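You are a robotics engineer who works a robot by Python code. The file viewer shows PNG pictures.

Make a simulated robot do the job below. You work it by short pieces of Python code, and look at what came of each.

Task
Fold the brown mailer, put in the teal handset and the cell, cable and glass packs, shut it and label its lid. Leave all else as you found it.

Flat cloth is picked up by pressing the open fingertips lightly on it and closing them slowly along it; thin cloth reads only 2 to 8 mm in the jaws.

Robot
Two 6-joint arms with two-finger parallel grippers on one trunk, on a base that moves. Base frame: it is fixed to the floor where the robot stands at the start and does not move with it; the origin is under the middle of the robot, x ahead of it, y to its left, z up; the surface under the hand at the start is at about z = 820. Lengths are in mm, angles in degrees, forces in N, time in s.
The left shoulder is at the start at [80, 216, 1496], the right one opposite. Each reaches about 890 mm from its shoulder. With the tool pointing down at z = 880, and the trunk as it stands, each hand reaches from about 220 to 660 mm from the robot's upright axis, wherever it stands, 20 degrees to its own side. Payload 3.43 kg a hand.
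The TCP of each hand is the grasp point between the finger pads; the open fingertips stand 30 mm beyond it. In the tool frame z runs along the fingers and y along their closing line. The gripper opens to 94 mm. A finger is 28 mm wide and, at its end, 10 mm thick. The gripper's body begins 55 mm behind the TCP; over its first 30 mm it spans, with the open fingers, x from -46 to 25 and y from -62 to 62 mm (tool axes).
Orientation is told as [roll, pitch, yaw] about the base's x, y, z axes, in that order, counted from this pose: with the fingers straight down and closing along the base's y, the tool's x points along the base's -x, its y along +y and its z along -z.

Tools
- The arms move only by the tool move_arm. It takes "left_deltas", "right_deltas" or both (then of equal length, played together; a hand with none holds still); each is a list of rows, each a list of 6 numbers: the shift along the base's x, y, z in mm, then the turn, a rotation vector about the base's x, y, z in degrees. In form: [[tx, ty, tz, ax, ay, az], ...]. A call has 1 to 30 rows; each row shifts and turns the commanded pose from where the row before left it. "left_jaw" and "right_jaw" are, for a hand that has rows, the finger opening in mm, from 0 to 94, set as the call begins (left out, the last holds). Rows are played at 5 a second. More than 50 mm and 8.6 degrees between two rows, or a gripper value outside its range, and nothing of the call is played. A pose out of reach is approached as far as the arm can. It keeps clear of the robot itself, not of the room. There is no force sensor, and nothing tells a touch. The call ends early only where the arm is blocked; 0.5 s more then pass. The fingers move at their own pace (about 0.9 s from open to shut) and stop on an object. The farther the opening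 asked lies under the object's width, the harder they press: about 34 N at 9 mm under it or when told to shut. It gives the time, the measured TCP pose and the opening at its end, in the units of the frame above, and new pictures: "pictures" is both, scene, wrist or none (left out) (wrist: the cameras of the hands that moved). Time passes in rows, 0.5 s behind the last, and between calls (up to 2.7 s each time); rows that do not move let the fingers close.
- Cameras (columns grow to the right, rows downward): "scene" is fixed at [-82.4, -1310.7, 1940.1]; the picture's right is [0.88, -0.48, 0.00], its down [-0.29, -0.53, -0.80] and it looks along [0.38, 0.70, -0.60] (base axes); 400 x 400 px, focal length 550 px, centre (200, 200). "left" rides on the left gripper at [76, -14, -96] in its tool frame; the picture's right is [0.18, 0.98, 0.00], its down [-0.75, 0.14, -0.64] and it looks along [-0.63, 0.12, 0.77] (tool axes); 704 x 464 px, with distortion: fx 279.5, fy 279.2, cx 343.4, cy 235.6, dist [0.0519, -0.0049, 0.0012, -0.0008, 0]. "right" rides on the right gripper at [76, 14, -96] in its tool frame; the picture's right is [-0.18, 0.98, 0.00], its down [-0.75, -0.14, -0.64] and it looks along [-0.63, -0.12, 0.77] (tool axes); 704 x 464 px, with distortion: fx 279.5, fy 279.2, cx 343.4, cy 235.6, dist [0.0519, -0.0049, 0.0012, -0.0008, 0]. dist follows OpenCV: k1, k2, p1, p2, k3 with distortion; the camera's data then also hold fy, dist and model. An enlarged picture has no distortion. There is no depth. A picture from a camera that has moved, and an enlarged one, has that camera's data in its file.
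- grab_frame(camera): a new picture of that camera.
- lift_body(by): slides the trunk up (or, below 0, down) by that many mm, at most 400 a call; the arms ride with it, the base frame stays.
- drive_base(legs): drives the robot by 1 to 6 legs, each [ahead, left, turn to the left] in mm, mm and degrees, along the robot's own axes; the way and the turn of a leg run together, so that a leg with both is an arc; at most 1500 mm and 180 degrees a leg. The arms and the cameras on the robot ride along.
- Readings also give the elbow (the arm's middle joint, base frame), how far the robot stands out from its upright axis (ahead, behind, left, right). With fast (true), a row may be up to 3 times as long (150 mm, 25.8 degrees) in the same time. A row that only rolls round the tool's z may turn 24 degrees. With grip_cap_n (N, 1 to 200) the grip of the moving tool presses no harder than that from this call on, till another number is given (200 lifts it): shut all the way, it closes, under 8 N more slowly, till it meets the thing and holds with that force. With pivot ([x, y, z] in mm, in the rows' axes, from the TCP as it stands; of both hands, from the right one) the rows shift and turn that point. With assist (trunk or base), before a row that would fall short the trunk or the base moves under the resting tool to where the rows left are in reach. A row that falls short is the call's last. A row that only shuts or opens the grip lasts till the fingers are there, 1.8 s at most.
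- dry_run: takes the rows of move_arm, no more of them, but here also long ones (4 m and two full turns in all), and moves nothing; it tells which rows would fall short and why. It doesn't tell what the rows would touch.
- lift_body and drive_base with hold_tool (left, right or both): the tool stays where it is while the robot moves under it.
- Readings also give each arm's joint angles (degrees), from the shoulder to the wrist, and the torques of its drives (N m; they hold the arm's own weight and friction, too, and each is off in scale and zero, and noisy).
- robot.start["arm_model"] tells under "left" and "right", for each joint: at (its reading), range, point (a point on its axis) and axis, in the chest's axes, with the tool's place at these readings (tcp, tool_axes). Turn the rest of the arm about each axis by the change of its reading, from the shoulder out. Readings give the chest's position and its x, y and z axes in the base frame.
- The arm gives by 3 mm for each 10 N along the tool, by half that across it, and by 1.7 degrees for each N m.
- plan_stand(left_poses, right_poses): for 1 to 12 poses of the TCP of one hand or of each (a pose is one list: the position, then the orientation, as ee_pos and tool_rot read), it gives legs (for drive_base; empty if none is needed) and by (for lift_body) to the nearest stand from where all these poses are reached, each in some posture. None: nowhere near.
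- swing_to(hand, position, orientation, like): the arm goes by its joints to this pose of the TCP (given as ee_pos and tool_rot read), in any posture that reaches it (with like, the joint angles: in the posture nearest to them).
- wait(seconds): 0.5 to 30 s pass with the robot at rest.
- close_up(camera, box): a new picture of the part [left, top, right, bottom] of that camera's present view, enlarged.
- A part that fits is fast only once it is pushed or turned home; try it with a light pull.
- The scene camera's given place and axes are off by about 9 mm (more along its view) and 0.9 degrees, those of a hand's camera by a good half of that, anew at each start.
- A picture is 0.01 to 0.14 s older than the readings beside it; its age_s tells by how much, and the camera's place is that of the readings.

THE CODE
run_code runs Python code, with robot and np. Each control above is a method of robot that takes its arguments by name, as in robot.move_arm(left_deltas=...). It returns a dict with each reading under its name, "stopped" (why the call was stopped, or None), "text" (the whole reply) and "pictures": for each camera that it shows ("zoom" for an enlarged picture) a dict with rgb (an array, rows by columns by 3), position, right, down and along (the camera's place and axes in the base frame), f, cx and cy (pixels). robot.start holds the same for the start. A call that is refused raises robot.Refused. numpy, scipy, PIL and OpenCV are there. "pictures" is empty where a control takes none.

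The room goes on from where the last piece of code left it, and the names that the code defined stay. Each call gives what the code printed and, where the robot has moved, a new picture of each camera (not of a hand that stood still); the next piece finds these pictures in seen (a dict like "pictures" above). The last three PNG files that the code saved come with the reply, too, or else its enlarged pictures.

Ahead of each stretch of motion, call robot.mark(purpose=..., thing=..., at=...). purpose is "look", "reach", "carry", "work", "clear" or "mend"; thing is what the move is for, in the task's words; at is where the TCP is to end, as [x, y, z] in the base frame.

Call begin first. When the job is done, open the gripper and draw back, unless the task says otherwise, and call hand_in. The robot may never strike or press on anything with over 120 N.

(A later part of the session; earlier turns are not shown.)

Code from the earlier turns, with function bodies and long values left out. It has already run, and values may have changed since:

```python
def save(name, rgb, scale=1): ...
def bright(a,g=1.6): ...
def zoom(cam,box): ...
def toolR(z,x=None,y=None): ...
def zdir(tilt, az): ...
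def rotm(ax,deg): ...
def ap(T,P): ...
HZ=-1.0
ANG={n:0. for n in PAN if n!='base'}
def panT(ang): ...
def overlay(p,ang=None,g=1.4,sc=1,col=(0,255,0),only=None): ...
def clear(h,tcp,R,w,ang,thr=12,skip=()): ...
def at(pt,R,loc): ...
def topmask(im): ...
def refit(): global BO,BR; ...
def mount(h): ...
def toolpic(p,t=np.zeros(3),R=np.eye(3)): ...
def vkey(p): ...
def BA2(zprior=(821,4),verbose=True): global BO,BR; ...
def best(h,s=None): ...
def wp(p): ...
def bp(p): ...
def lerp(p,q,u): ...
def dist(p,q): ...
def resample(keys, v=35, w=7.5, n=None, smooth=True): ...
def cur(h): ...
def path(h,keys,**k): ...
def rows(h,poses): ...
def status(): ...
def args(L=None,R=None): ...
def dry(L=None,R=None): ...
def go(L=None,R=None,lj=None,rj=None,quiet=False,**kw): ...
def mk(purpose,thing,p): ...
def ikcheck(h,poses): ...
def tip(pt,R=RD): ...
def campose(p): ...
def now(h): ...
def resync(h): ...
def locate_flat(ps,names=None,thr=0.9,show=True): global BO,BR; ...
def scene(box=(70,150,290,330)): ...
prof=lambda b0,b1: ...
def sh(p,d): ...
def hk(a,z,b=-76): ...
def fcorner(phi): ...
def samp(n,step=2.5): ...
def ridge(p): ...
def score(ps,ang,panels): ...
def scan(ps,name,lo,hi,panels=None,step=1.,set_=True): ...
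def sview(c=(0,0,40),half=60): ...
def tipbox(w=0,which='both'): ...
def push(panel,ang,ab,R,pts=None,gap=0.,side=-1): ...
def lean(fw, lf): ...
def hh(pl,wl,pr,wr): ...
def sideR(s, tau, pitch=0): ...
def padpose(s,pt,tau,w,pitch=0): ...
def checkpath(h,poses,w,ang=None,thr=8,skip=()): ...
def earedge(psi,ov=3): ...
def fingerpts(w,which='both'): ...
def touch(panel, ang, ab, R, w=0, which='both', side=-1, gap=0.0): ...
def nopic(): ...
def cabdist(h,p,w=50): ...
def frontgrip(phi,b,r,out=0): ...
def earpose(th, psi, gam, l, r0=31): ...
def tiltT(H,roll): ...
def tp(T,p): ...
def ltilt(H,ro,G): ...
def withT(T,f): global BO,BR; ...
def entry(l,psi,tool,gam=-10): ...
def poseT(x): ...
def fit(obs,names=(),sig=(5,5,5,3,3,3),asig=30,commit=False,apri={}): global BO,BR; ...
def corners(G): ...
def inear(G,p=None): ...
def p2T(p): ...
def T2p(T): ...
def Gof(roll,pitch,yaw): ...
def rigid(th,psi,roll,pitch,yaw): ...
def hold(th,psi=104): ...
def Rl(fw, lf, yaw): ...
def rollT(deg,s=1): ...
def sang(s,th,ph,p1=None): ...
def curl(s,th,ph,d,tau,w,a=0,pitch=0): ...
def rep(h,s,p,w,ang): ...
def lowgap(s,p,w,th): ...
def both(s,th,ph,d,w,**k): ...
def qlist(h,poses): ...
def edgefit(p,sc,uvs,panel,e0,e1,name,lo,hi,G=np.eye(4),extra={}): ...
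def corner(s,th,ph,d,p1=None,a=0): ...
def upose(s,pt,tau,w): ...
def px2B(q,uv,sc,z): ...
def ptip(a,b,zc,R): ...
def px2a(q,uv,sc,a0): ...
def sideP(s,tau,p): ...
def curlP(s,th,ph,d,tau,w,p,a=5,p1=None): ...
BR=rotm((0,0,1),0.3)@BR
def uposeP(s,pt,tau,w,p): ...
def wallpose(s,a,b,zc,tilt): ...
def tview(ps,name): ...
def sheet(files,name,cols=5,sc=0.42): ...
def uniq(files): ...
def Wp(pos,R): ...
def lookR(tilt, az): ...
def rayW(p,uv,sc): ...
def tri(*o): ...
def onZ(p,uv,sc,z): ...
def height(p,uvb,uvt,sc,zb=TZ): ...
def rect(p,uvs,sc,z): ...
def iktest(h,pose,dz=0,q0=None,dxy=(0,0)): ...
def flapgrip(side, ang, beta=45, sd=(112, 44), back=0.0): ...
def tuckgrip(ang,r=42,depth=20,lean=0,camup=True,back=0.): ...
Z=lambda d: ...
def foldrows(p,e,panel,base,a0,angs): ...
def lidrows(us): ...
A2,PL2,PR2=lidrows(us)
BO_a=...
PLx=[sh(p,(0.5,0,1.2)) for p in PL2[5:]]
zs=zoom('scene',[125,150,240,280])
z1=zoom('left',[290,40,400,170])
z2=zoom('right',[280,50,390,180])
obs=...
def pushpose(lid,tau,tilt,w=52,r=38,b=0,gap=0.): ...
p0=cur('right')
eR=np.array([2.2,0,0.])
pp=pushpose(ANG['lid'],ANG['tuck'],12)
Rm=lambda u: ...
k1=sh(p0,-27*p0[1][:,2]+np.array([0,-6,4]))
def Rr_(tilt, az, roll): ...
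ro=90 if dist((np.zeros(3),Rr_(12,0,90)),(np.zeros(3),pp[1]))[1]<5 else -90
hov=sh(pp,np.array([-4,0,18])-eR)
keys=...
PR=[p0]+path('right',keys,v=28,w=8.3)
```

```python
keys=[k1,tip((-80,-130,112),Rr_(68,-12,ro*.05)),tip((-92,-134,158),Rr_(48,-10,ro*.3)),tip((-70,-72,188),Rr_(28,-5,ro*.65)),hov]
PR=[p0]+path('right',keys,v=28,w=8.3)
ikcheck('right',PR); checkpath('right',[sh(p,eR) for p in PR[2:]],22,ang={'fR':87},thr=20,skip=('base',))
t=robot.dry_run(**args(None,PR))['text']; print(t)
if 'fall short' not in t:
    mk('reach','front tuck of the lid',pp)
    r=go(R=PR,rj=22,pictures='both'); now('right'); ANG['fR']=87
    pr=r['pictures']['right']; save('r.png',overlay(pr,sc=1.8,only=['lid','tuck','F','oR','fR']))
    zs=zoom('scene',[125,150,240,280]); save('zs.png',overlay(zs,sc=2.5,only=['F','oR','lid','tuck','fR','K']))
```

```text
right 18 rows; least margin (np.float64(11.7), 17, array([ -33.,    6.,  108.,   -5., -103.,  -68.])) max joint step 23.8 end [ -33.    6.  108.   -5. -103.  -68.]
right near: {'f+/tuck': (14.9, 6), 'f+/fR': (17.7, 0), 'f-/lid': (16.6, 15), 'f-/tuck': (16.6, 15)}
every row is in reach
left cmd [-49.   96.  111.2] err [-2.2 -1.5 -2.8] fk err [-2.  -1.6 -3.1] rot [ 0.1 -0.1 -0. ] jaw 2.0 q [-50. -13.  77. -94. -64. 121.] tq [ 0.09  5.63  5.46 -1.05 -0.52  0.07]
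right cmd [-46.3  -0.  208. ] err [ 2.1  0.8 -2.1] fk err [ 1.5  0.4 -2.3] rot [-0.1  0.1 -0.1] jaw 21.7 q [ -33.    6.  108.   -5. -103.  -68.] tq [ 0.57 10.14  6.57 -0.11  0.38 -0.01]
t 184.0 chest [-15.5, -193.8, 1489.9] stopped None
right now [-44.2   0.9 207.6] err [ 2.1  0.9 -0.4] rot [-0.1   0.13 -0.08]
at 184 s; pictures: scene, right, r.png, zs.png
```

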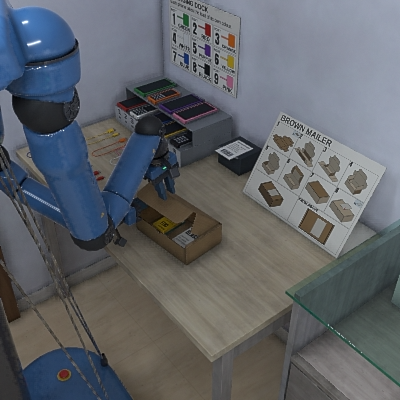

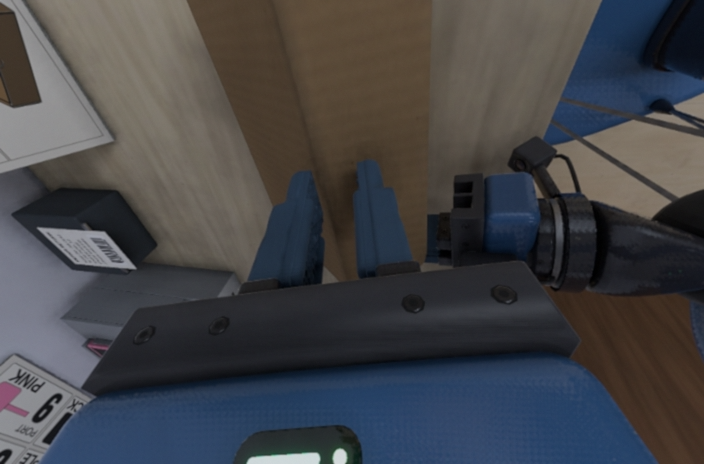

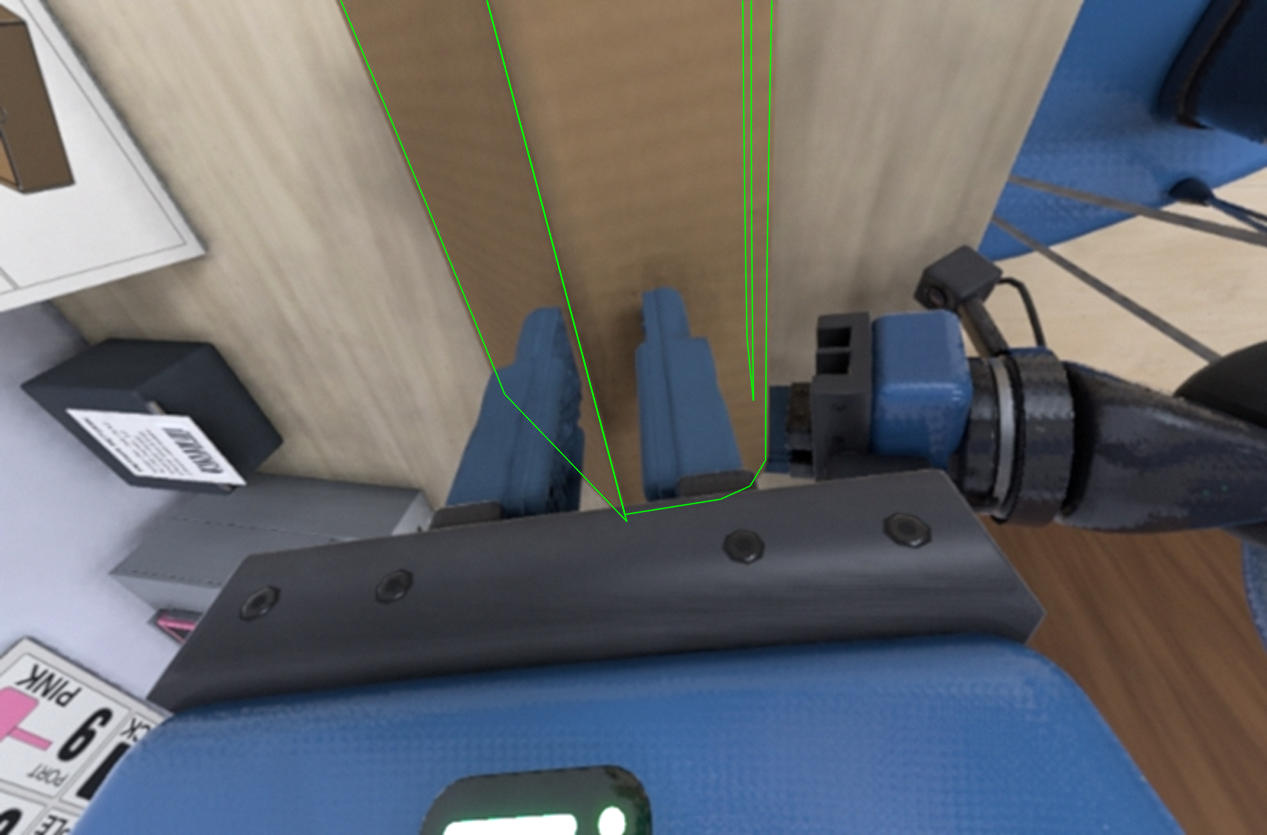

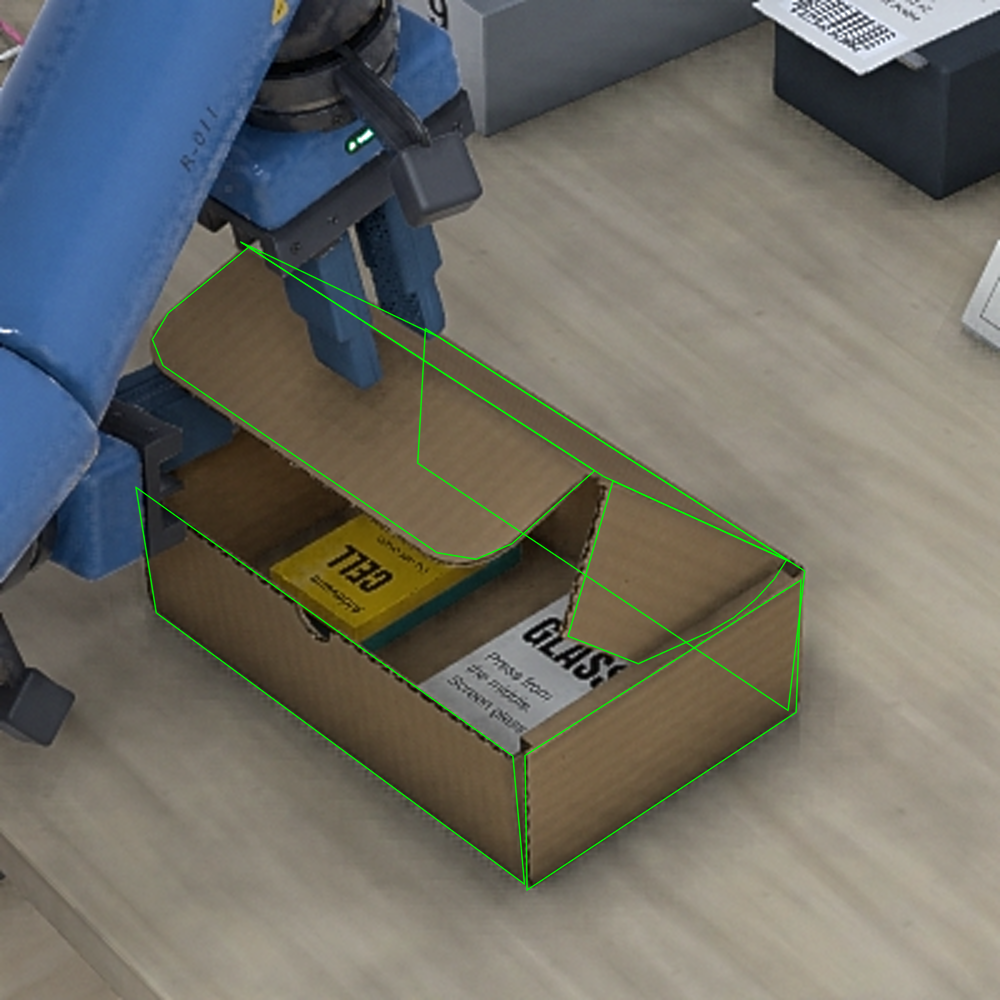

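```python
zlabR=zoom('right',[5,180,165,280]); save('zlabR.png',bright(zlabR['rgb'],1.2),2)
eR=np.array([2.0,0.7,-1.0])
lid0,tau0=ANG['lid']+0.5,ANG['tuck']
c1=pushpose(lid0,tau0+4,12)
PR=[sh(c1,np.array([0,0,8])-eR),sh(c1,-eR)]
mk('work','front tuck of the lid',c1)
r=go(R=PR,rj=52,quiet=True); now('right')
p0=cur('left'); eL=np.array([-1.5,-1.5,-1.5])
Ra=toolR((0,-np.sin(np.radians(25)),-np.cos(np.radians(25))),x=(0,1,0))
anc=tip((93,0,47),Ra); Rm=lambda u: lerp(p0,anc,u)[1]
k1=sh(p0,-27*p0[1][:,2]+np.array([0,8,6]))
keys=[k1,tip((-55,142,112),Rm(.25)),tip((20,142,112),Rm(.6)),tip((92,80,100),Rm(.92)),sh(anc,(8,14,28))]
PL=[p0]+path('left',keys,v=28,w=8.3)+[sh(anc,np.array([5,3,7])-eL),sh(anc,-eL)]
ikcheck('left',PL)
for i,p in enumerate(PL): print(i,p[0].round(),clear('left',*sh(p,eL),min(20,2+20*i),{**ANG,'fL':87 if i else 98},thr=16,skip=('base',)),hh(p,20,cur('right'),52))
dry(PL)
```

```text
right now [-42.9  -1.  185.5] err [-0.7 -0.3 -1.8] rot [-0.15  0.12  0.05]
left 19 rows; least margin (np.float64(34.1), 14, array([ -3.,  16.,  76.,  26., -81., -74.])) max joint step 107.0 end [-11.  25.  55.  25. -72. -76.]
0 [-49.  96. 111.] {'f-/tuck': 16.0, 'f-/fL': -0.4, 'f+/fL': 0.2, 'body/tuck': 14.0} 38.6
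1 [-71. 103. 119.] {'f-/tuck': 10.4, 'f-/fL': 10.6, 'f+/fL': 6.0} 54.9
2 [-78. 116. 121.] {'f-/tuck': 12.5, 'f-/fL': 7.8} 71.4
3 [-80. 130. 122.] {'f-/fL': 12.3} 88.3
4 [-80. 143. 122.] {} 101.9
5 [-71. 151. 123.] {} 103.9
6 [-53. 152. 125.] {'f-/fL': 12.2} 100.5
7 [-35. 154. 127.] {'f-/fL': 12.6} 100.7
8 [-16. 156. 129.] {'f-/fL': 13.8} 103.8
9 [  2. 155. 131.] {'f-/fL': 13.1} 104.8
10 [ 22. 144. 130.] {'f-/lid': 6.2, 'f-/fL': 3.2} 98.2
11 [ 41. 129. 129.] {'f-/lid': -0.8, 'f-/fL': -0.9} 88.9
12 [ 61. 115. 128.] {'f-/lid': -0.9, 'f-/fL': -0.7} 83.0
13 [ 80.  99. 126.] {'f-/lid': 4.6, 'f-/fL': 10.9} 82.3
14 [ 92.  78. 120.] {'f-/lid': 7.6} 74.2
15 [ 96.  52. 111.] {'f-/K': 8.5, 'f-/lid': 4.0} 58.6
16 [101.  27. 102.] {'f-/K': 0.4, 'f-/lid': 0.4} 51.7
17 [100.  17.  83.] {'f-/K': -1.0, 'f-/lid': -1.0, 'body/lid': 15.1} 50.1
18 [94. 14. 76.] {'f-/K': -1.0, 'f-/lid': -1.0, 'body/lid': 6.6} 45.3
left hand would fall short: row 7, 8, 9, 10, 11 (row 7: the arm can't take that pose from this posture; short by 15.0 mm and 7.0 degrees; another posture of the arm reaches the last pose; with assist the robot looks for a place from which the rows are in reach)
at 186 s; pictures: scene, right, zlabR.png
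```

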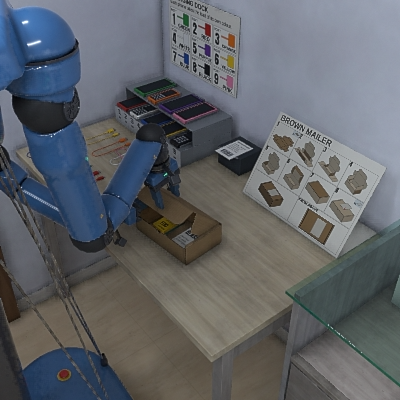

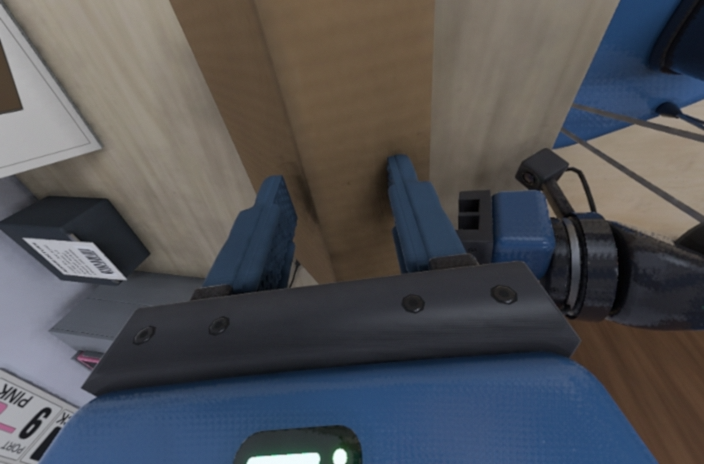

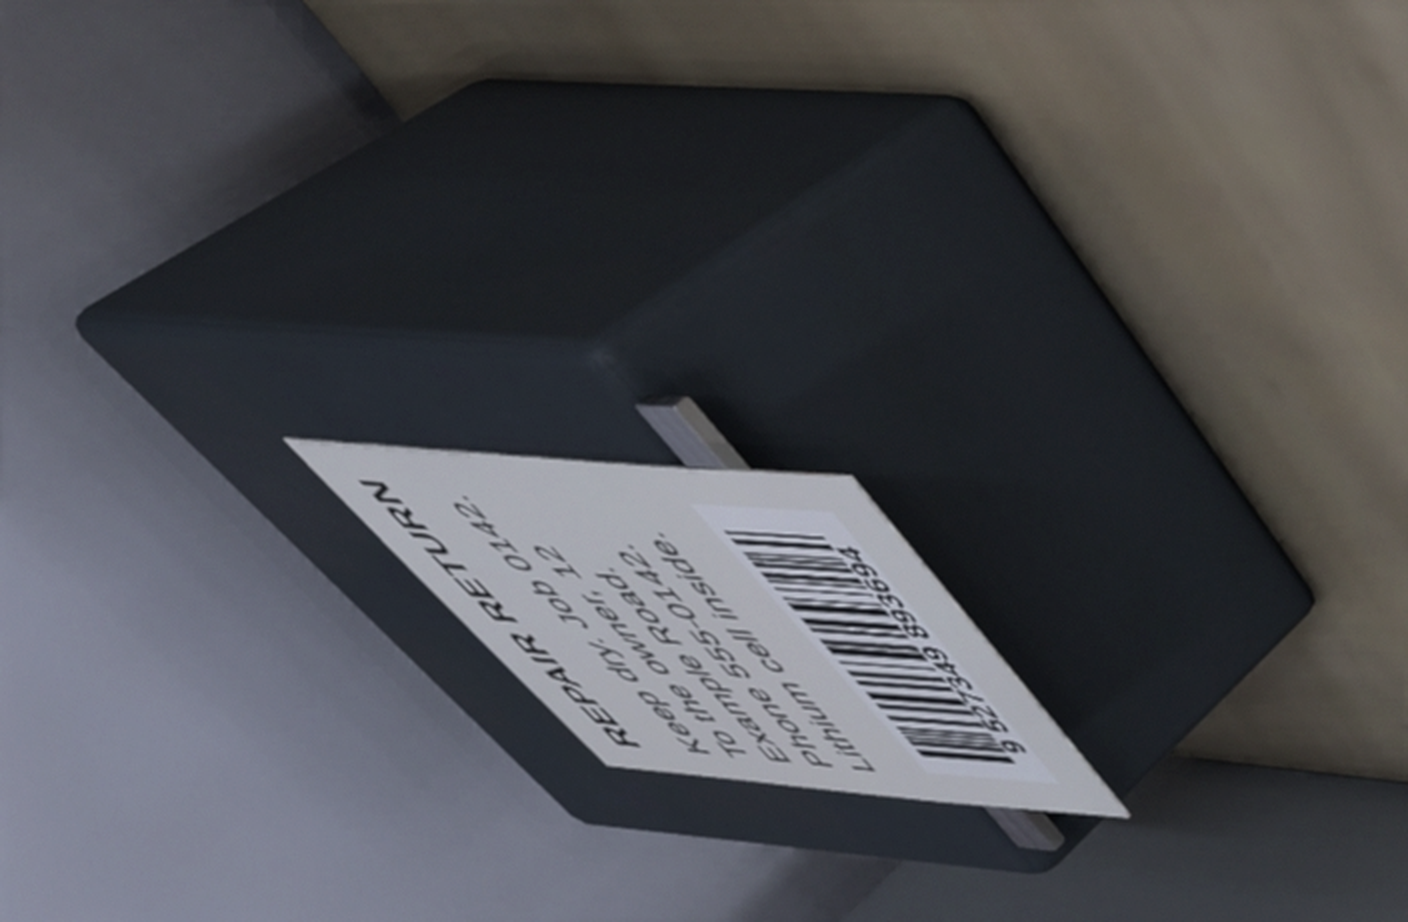

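```python
Ra=toolR((-np.tan(np.radians(8)),-np.tan(np.radians(25)),-1),x=(0,1,0))
anc=tip((101.5,0,42),Ra)
roL=90 if dist((np.zeros(3),Rr_(12,0,90)),(np.zeros(3),Ra))[1]<60 else -90; print(roL)
keys=[k1,tip((-62,142,108),Rr_(62,-18,roL*.05)),tip((-20,152,105),Rr_(36,-25,roL*.25)),tip((95,140,90),lerp((np.zeros(3),Rr_(36,-25,roL*.25)),anc,.75)[1]),sh(anc,(16,50,26)),sh(anc,(9,10,7))]
PL=[p0]+path('left',keys,v=30,w=8.3)+[sh(anc,np.array([3,2,1])-eL),sh(anc,-eL)]
ikcheck('left',PL)
for i,p in enumerate(PL): print(i,p[0].round(),clear('left',*sh(p,eL),min(20,2+20*i),{**ANG,'fL':87 if i else 98},thr=16,skip=('base',)),hh(p,20,cur('right'),52))
dry(PL)
```

```text
90
left 22 rows; least margin (np.float64(28.7), 15, array([  3.,  19.,  71.,  25., -86., -75.])) max joint step 47.1 end [-10.  36.  35.  27. -72. -78.]
0 [-49.  96. 111.] {'f-/tuck': 16.0, 'f-/fL': -0.4, 'f+/fL': 0.2, 'body/tuck': 14.0} 38.6
1 [-71. 103. 119.] {'f-/tuck': 10.2, 'f-/fL': 11.0, 'f+/fL': 6.2} 55.2
2 [-78. 114. 121.] {'f-/tuck': 12.0, 'f-/fL': 9.6} 69.4
3 [-81. 125. 121.] {'f-/fL': 13.4} 83.1
4 [-84. 137. 122.] {} 93.8
5 [-85. 147. 122.] {} 99.8
6 [-77. 152. 123.] {} 97.4
7 [-65. 154. 125.] {} 91.9
8 [-53. 156. 127.] {} 88.2
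9 [-41. 158. 128.] {} 85.6
10 [-21. 159. 128.] {} 87.6
11 [  6. 157. 125.] {} 93.4
12 [ 34. 156. 123.] {} 99.5
13 [ 61. 154. 120.] {} 111.6
14 [ 86. 150. 117.] {} 126.5
15 [100. 130. 112.] {'f-/K': 15.8, 'f-/lid': 15.5, 'f-/oL': 15.0, 'f-/fL': 15.5} 121.6
16 [109. 103. 105.] {'f-/K': 7.2, 'f-/lid': 7.2, 'f-/eKL': 13.7, 'f-/fL': 8.4} 107.1
17 [117.  76.  98.] {'f-/K': 12.2, 'f-/lid': 12.2} 95.6
18 [119.  49.  88.] {'f-/K': 14.4, 'f-/lid': 14.7} 84.7
19 [114.  23.  76.] {'f-/K': 7.5, 'f-/lid': 7.5} 75.6
20 [110.  16.  71.] {'f-/K': 3.2, 'f-/lid': 3.3} 71.2
21 [107.  14.  70.] {'f-/K': 0.3, 'f-/lid': 0.5} 68.2
every row is in reach
at 186 s; pictures: scene
```

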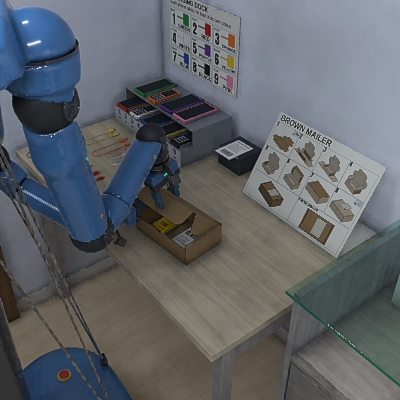

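```python
k1b=tip(k1[0]+30*k1[1][:,2],Rr_(77,2,0))
keys=[k1b,tip((-62,130,106),Rr_(56,-8,roL*.05)),tip((-20,152,105),Rr_(34,-20,roL*.25)),tip((102,142,90),lerp((np.zeros(3),Rr_(34,-20,roL*.25)),anc,.75)[1]),sh(anc,(18,50,26)),sh(anc,(9,10,7))]
PL=[p0]+path('left',keys,v=30,w=8.3)+[sh(anc,np.array([3,2,1])-eL),sh(anc,-eL)]
ikcheck('left',PL); qlist('left',PL[:9])
for i,p in enumerate(PL[:9]): print(i,p[0].round(),clear('left',*sh(p,eL),min(20,2+20*i),{**ANG,'fL':87 if i else 98},thr=16,skip=('base',)),hh(p,20,cur('right'),52))
checkpath('left',[sh(p,eL) for p in PL[9:-3]],20,ang={'fL':87},thr=16)
dry(PL)
```

```text
left 21 rows; least margin (np.float64(29.0), 14, array([  3.,  20.,  70.,  25., -86., -74.])) max joint step 25.6 end [-10.  36.  35.  27. -72. -78.]
[-49.  96. 111.] [-50. -13.  78. -94. -63. 120.] 51.8 0.0
[-71. 103. 121.] [-52. -19.  89. -86. -61. 107.] 46.9 0.0
[-79. 113. 123.] [-49. -23.  97. -78. -54.  95.] 42.6 0.0
[-83. 123. 123.] [-44. -27. 103. -66. -47.  81.] 39.2 0.0
[-84. 133. 123.] [-36. -29. 108. -51. -42.  60.] 37.3 0.0
[-75. 139. 124.] [-28. -28. 111. -33. -39.  35.] 36.1 0.0
[-63. 145. 126.] [-20. -27. 113. -17. -42.  11.] 34.3 0.0
[-51. 151. 128.] [-15. -24. 114.  -6. -49.  -8.] 33.4 0.0
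[-37. 156. 129.] [-10. -20. 113.   0. -58. -21.] 33.7 0.0
0 [-49.  96. 111.] {'f-/tuck': 16.0, 'f-/fL': -0.4, 'f+/fL': 0.2, 'body/tuck': 14.0} 38.6
1 [-71. 103. 121.] {'f-/tuck': 8.9, 'f-/fL': 11.4, 'f+/fL': 6.6} 53.0
2 [-79. 113. 123.] {'f-/tuck': 10.8, 'f-/fL': 11.4} 64.3
3 [-83. 123. 123.] {'f-/tuck': 15.7, 'f-/fL': 14.7} 73.8
4 [-84. 133. 123.] {} 76.2
5 [-75. 139. 124.] {'f-/fL': 11.1} 75.1
6 [-63. 145. 126.] {'f-/fL': 8.9} 73.7
7 [-51. 151. 128.] {'f-/fL': 13.5} 74.0
8 [-37. 156. 129.] {} 76.9
left near: {'f-/K': (10.6, 6), 'f-/lid': (10.6, 6), 'f-/eKL': (14.9, 6), 'f-/fL': (11.7, 6)}
every row is in reach
at 186 s; pictures: scene
```

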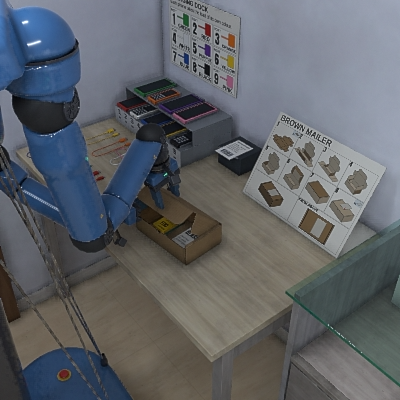

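```python
mk('reach','back wall of the brown mailer',anc)
r=go(L=[p0]+PL,lj=20,pictures='both'); now('left'); now('right'); ANG['fL']=87; ANG['lid']=lid0; ANG['tuck']=tau0+5
zs=zoom('scene',[125,150,240,280]); save('zs.png',overlay(zs,sc=2.5,only=['F','oR','lid','tuck','fR','K']))
pl=r['pictures']['left']; save('l.png',overlay(pl,sc=1.8,only=['lid','tuck','K','oL','fL']))
```

```text
left cmd [106.8  14.1  70.5] err [-1.7 -2.6 -4.4] fk err [-3.1 -1.6 -4.7] rot [-0.2 -0.   0.2] jaw 19.9 q [-10.  36.  34.  28. -71. -78.] tq [-0.14 20.03  5.08  0.66 -0.02 -0.12]
right cmd [-42.1  -0.7 187.2] err [-0.2 -0.3 -2.3] fk err [-0.7 -0.2 -2.4] rot [-0.1  0.1 -0.1] jaw 51.7 q [-33.   6. 104.  -5. -99. -68.] tq [-0.21 10.15  6.61 -0.22  0.34 -0.06]
t 190.7 chest [-15.4, -193.5, 1489.9] stopped None
left now [102.9  12.9  66.4] err [-3.9 -1.2 -4.1] rot [-0.1   0.04 -0.03]
right now [-43.   -1.  185.6] err [-0.8 -0.3 -1.6] rot [-0.15  0.15  0.03]
at 191 s; pictures: scene, left, zs.png, l.png
```

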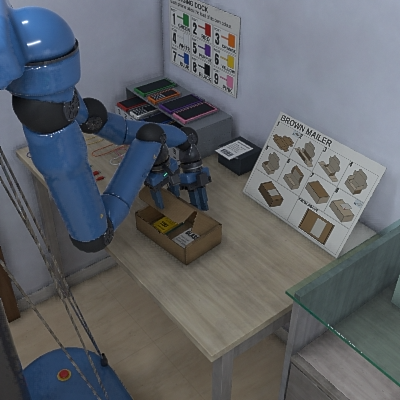

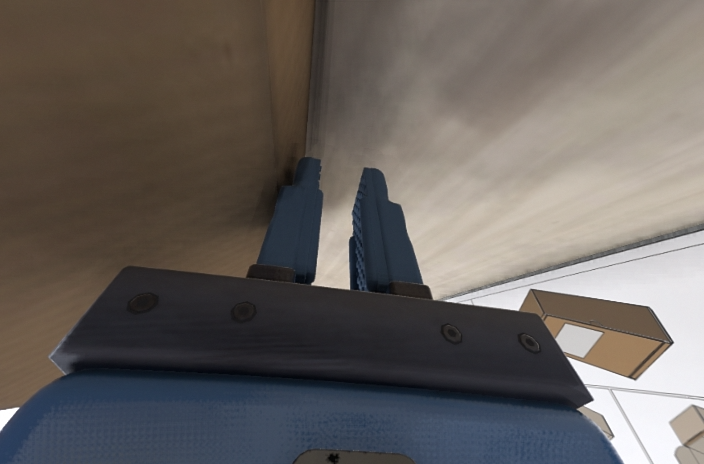

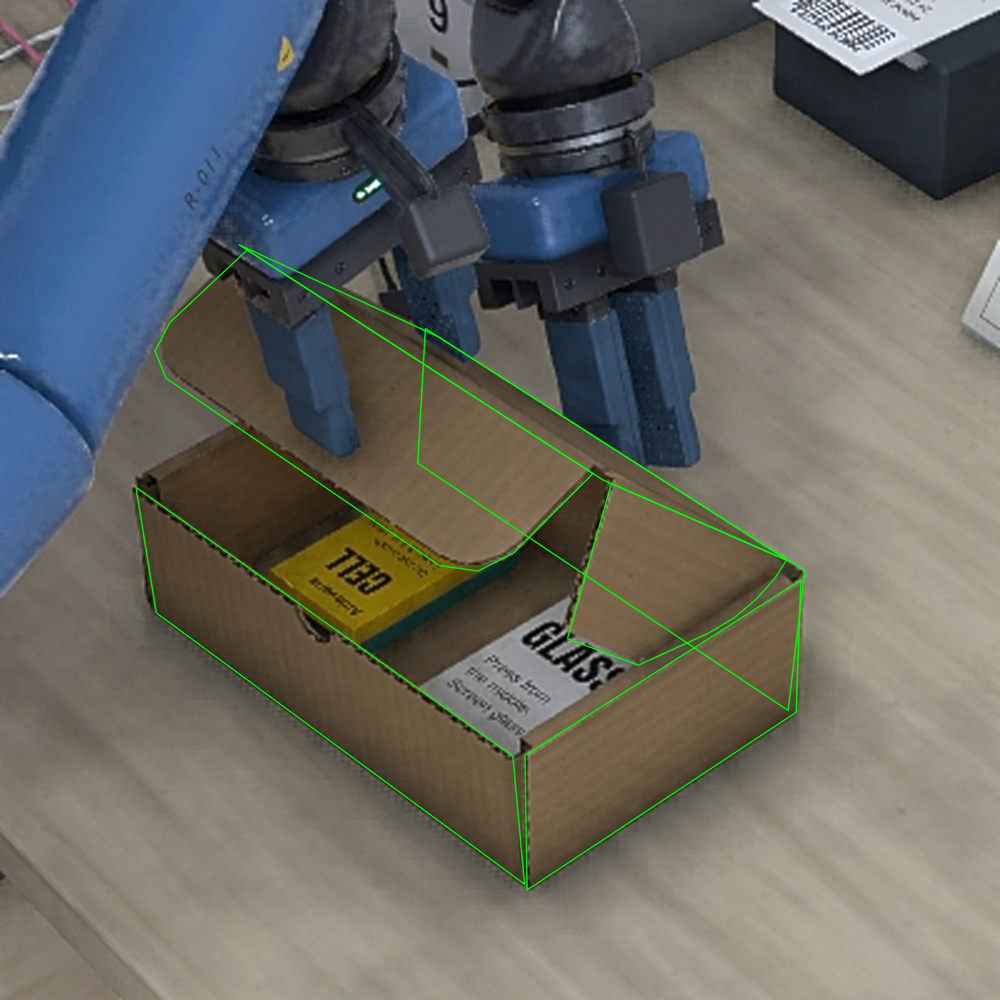

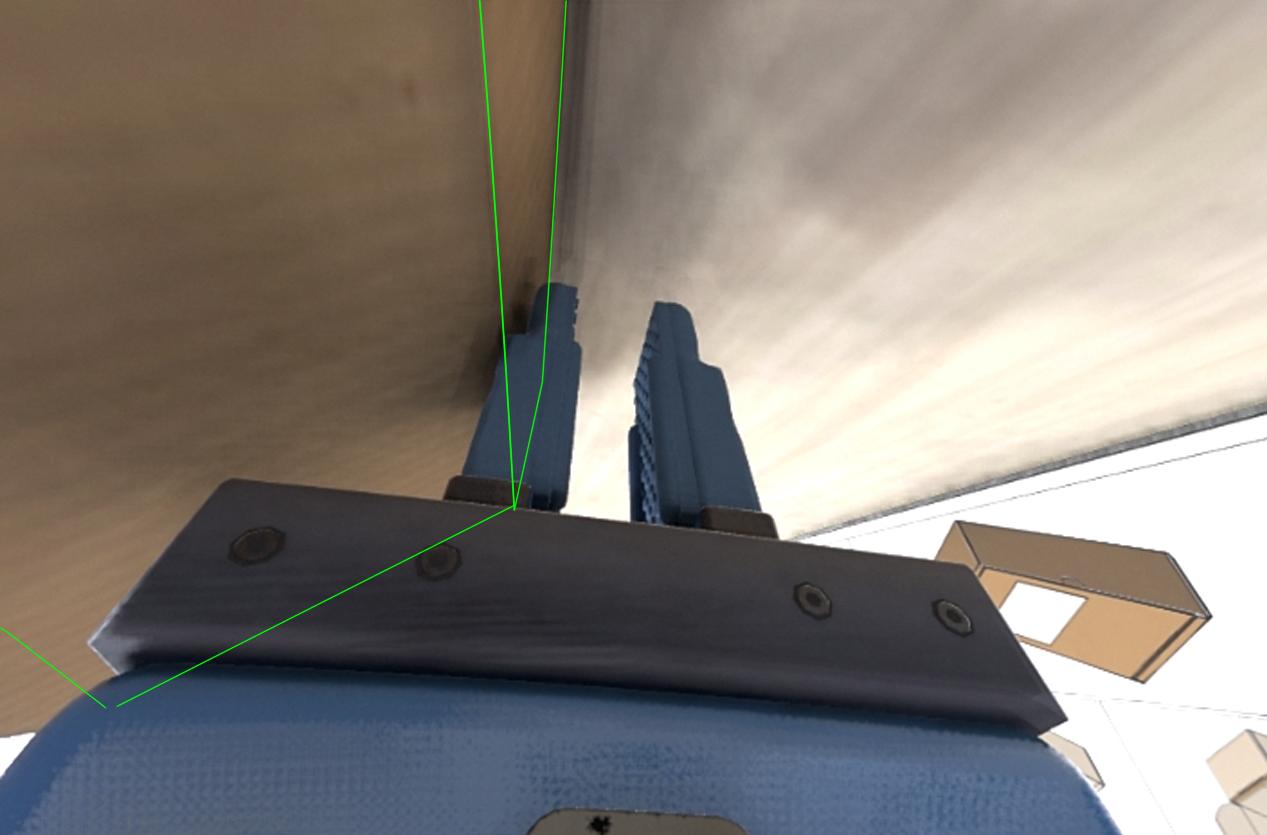

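```python
eR=np.array([0.3,-0.3,-2.0])
S=[(51+ (64.5-51)*u**1.5, 64+(101-64)*u, 12+17*u) for u in np.linspace(0,1,8)[1:]]
PR=[sh(pushpose(l,t,ti,r=39),-eR) for l,t,ti in S]
print([p[0].round(1).tolist() for p in PR],cur('right')[0]); checkpath('right',[sh(p,eR) for p in PR],52,ang=[{'lid':l,'tuck':t} for l,t,_ in S],thr=14); print(min(hh(cur('left'),20,p,52) for p in PR))
mk('work','front tuck of the lid',PR[-1])
r=go(R=PR,pictures='both'); now('right'); ANG['lid'],ANG['tuck']=S[-1][:2]
zs=zoom('scene',[125,165,240,280]); save('zs.png',overlay(zs,sc=2.5,only=['F','oR','lid','tuck','fR','K']))
pr=r['pictures']['right']; save('r.png',overlay(pr,sc=1.8,only=['lid','tuck','F']))
```

```text
[[-40.7, 0.3, 185.7], [-42.4, 0.3, 180.1], [-44.1, 0.3, 173.6], [-45.6, 0.3, 166.6], [-46.8, 0.3, 159.2], [-47.6, 0.3, 151.6], [-47.9, 0.3, 143.9]] [-42.13871725  -0.7        187.22767613]
right near: {'f-/lid': (5.3, 4), 'f-/tuck': (12.5, 0), 'f+/tuck': (0.1, 0)}
65.5
left cmd [106.8  14.1  70.5] err [-1.5 -2.9 -4.4] fk err [-2.4 -2.  -3. ] rot [ 0.  -0.1  0. ] jaw 19.8 q [-10.  36.  34.  28. -70. -78.] tq [-0.41 19.7   5.27  0.56 -0.37 -0.01]
right cmd [-47.9   0.3 143.9] err [0.4 1.7 1.2] fk err [-0.5  1.5  1.3] rot [-0.2  0.2 -0. ] jaw 51.7 q [-37.  -4. 104. -14. -75. -62.] tq [-0.08  7.47  6.33 -0.49  0.65 -0.01]
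t 192.5 chest [-15.7, -193.8, 1491.4] stopped None
right now [-48.2   2.6 144.6] err [-0.3  2.3  0.7] rot [-0.24  0.24  0.14]
at 192 s; pictures: scene, right, zs.png, r.png
```

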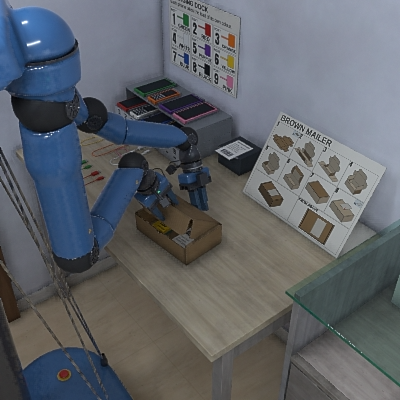

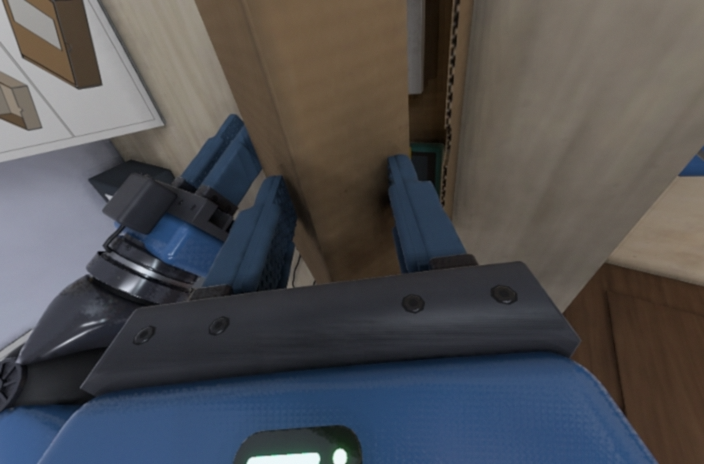

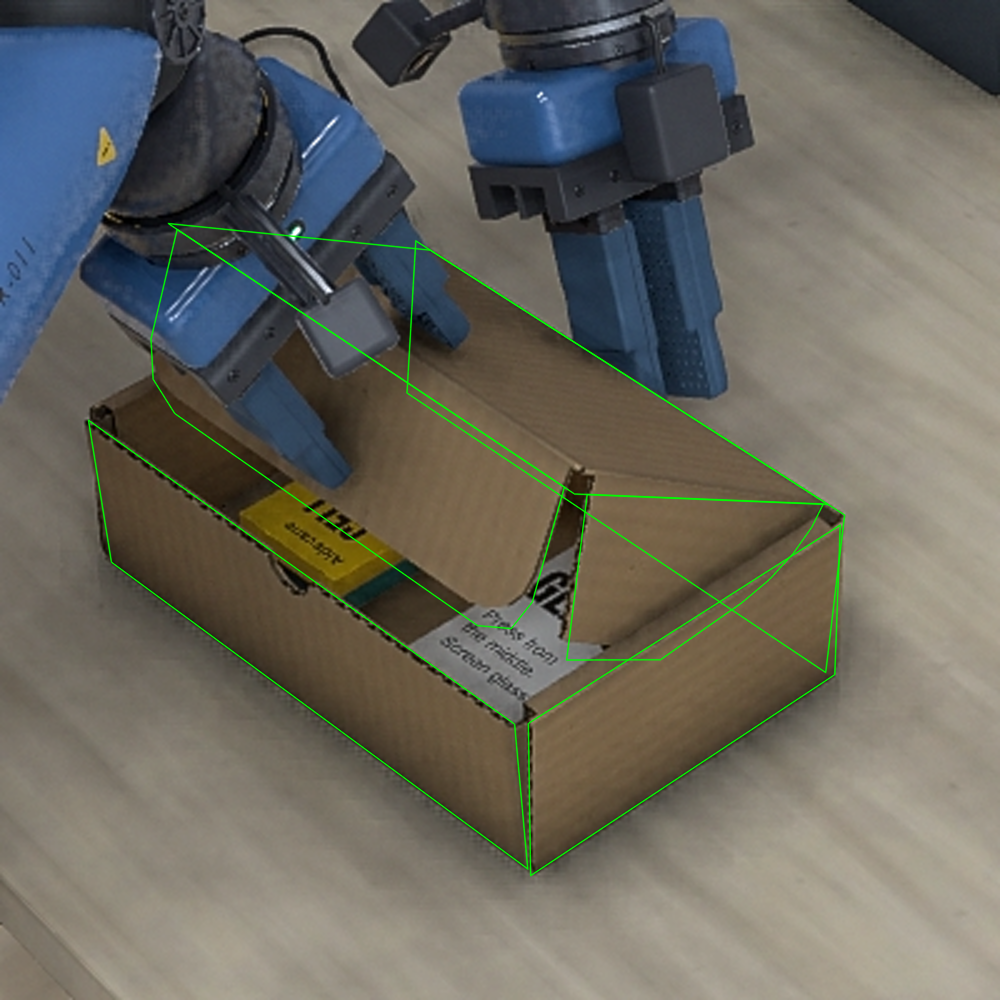

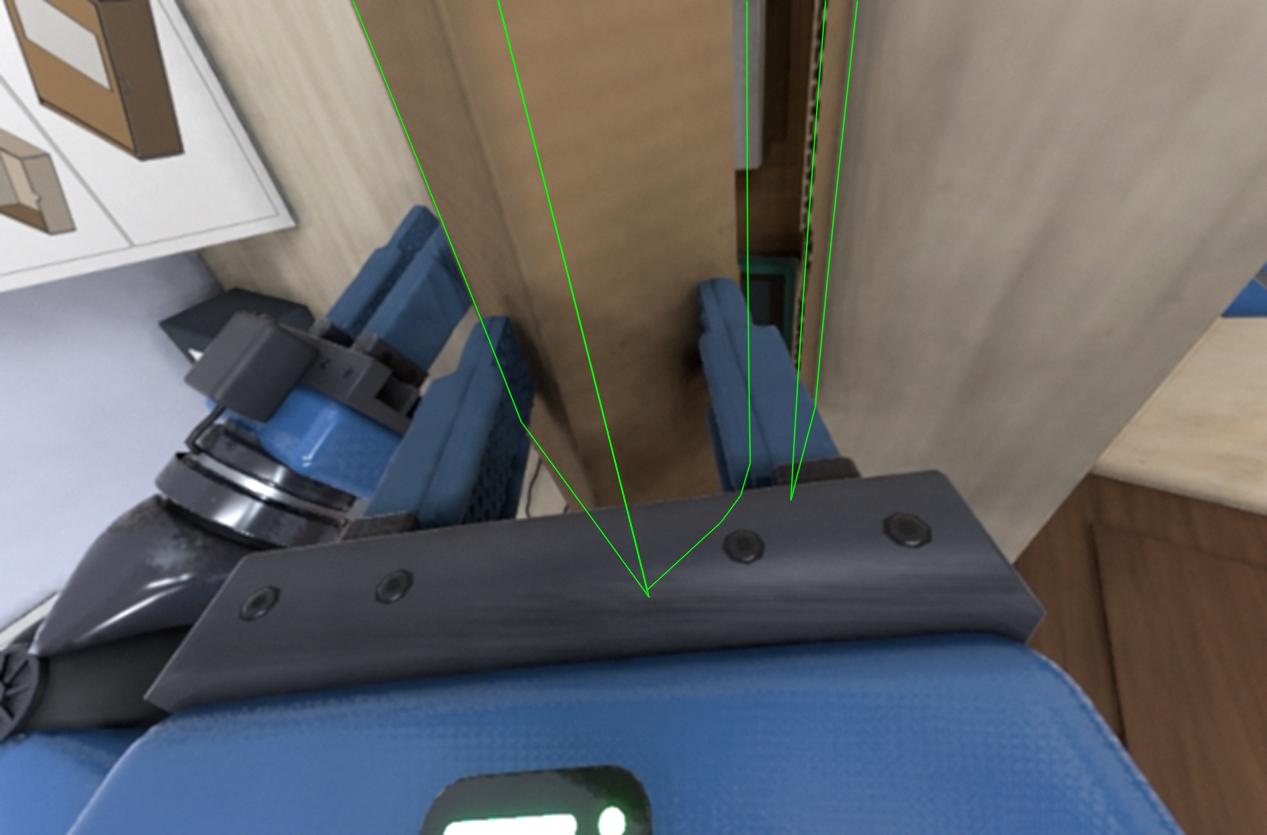

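```python
obs=[(zs,2.5,(580,466),'lid',(279.5,-102.3)),(zs,2.5,(843,514),'K',(139.7,-110.3)),(zs,2.5,(531,874),'F',(-71.5,-110.3)),(zs,2.5,(108,560),'F',(-71.5,110.3)),
(zs,2.5,(87,420),'F',(-139.7,110.3)),(zs,2.5,(516,724),'F',(-139.7,-110.3)),(zs,2.5,(470,603),'tuck',(341.5,-78)),(zs,2.5,(563,641),'fR',(252,-161.3))]
G=fit(obs,['lid','tuck','fR','K','F'],sig=(2,2,.3,.2,.2,1),apri={'lid':6,'tuck':6,'fR':3,'K':1.5,'F':1.5},commit=True)
def vpose(lid,tau,tilt,w,b=0):
    T=panT({**ANG,'lid':lid,'tuck':tau}); R=toolR(zdir(tilt,0),x=(0,-1,0))
    A_=[];c=[]
    for n,y in (('tuck',w/2),('lid',-w/2)):
        nn=T[n][:3,2]; P=ap(T[n],(279.5,0,HZ-1.1)); A_.append(nn[[0,2]]); c.append(nn@(P-R@np.array([0,y,30.])))
    a_,z_=np.linalg.solve(np.array(A_),np.array(c)); t=np.array([a_,b,z_])
    rr=[ap(np.linalg.inv(T[n]),t+R@np.array([0,y,30.]))[0]-279.5 for n,y in (('tuck',w/2),('lid',-w/2))]
    return (t,R),np.round(rr,1)
t_,R_=now('right')
v,rr=vpose(ANG['lid'],ANG['tuck'],29,52); print(v[0].round(1),rr)
for lid,tau,tilt,w in [(65,101,30,48),(70,101,31,46),(75,101,32,44),(79,100,33,44),(82,100,33,44)]:
    v,rr=vpose(lid,tau,tilt,w); T=panT({**ANG,'lid':lid,'tuck':tau})
    print(lid,v[0].round(1),rr,'tuck tip',ap(T['tuck'],(341.5,0,HZ)).round(1),clear('right',*v,w,{**ANG,'lid':lid,'tuck':tau},thr=20))
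print(ap(T['F'],(-139.7,0,HZ)).round(1))
```

```text
pose [-0.4  0.2  0.   0.  -0.1  0.2] {'lid': 59.9, 'tuck': 98.0, 'fR': 87.5, 'K': 85.1, 'F': 86.3} res [1.3 0.7 2.2 1.1 0.1 0.4 0.2 0.7]
right now [-47.9   2.5 144.6] err [-0.3  2.3  0.7] rot [-0.24  0.24  0.14]
[-50.7   0.  145.7] [ 46.  -28.1]
65 [-52.3   0.  136.3] [ 41.  -30.8] tuck tip [-63.9   0.   78.1] {'f-/lid': 0.1, 'f-/tuck': 15.4, 'f+/tuck': 0.1}
70 [-55.2   0.  127.3] [ 37.5 -31.8] tuck tip [-64.3   0.   65.7] {'f-/lid': 0.1, 'f-/tuck': 17.7, 'f+/F': 18.3, 'f+/tuck': 0.1}
75 [-57.7   0.  118.3] [ 34.  -32.5] tuck tip [-63.7   0.   53.4] {'f-/lid': 0.1, 'f-/tuck': 19.9, 'f+/F': 10.3, 'f+/tuck': 0.1}
79 [-59.4   0.  110.4] [ 32.4 -33.4] tuck tip [-63.5   0.   43.7] {'f-/lid': 0.1, 'f+/F': 4.5, 'f+/tuck': 0.1}
82 [-59.4   0.  104.7] [ 30.8 -34.9] tuck tip [-62.1   0.   36.3] {'f-/lid': 0.1, 'f+/F': 1.5, 'f+/lid': 18.0, 'f+/tuck': 0.1}
[-75.9   0.   67.1]
at 192 s; pictures: none, as the robot has not moved
```

```python
p0=cur('right'); v0,_=vpose(ANG['lid'],ANG['tuck'],29,52); off=p0[0]-v0[0]; off[1]=p0[0][1]; print(off)
S=[(63.5,99,29.5,49),(68,99.5,30,46),(72.5,99.5,30,46),(77,99,30,46)]
PR=[sh(vpose(*s)[0],off) for s in S]
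mk('work','lid of the brown mailer',PR[-1])
r=go(R=PR,rj=46,pictures='both'); now('right'); ANG['lid'],ANG['tuck']=S[-1][:2]
zs=zoom('scene',[125,175,235,280]); save('zs.png',overlay(zs,sc=2.5,only=['F','oR','lid','tuck','K']))
pr=r['pictures']['right']; save('r.png',overlay(pr,sc=1.8,only=['lid','tuck','F']))
```

```text
[ 3.15995313  0.23829649 -1.80246505]
left cmd [107.2  13.6  70.5] err [-1.5 -2.8 -4.2] fk err [-2.2 -2.2 -2.5] rot [ 0.  -0.1  0. ] jaw 19.8 q [-10.  36.  34.  28. -71. -78.] tq [-0.47 19.49  4.66  0.66 -0.31 -0.08]
right cmd [-53.8   0.2 113. ] err [1.1 0.4 1.6] fk err [0.8 0.9 2.6] rot [-0.2 -0.1 -0.2] jaw 46.3 q [-38.  -6. 100. -15. -68. -59.] tq [-0.68  6.45  5.8  -0.28  0.62 -0.04]
t 193.5 chest [-15.7, -193.8, 1491.4] stopped None
right now [-52.7   2.  114.4] err [1.1 1.7 1.4] rot [-0.14 -0.   -0.11]
at 194 s; pictures: scene, right, zs.png, r.png
```

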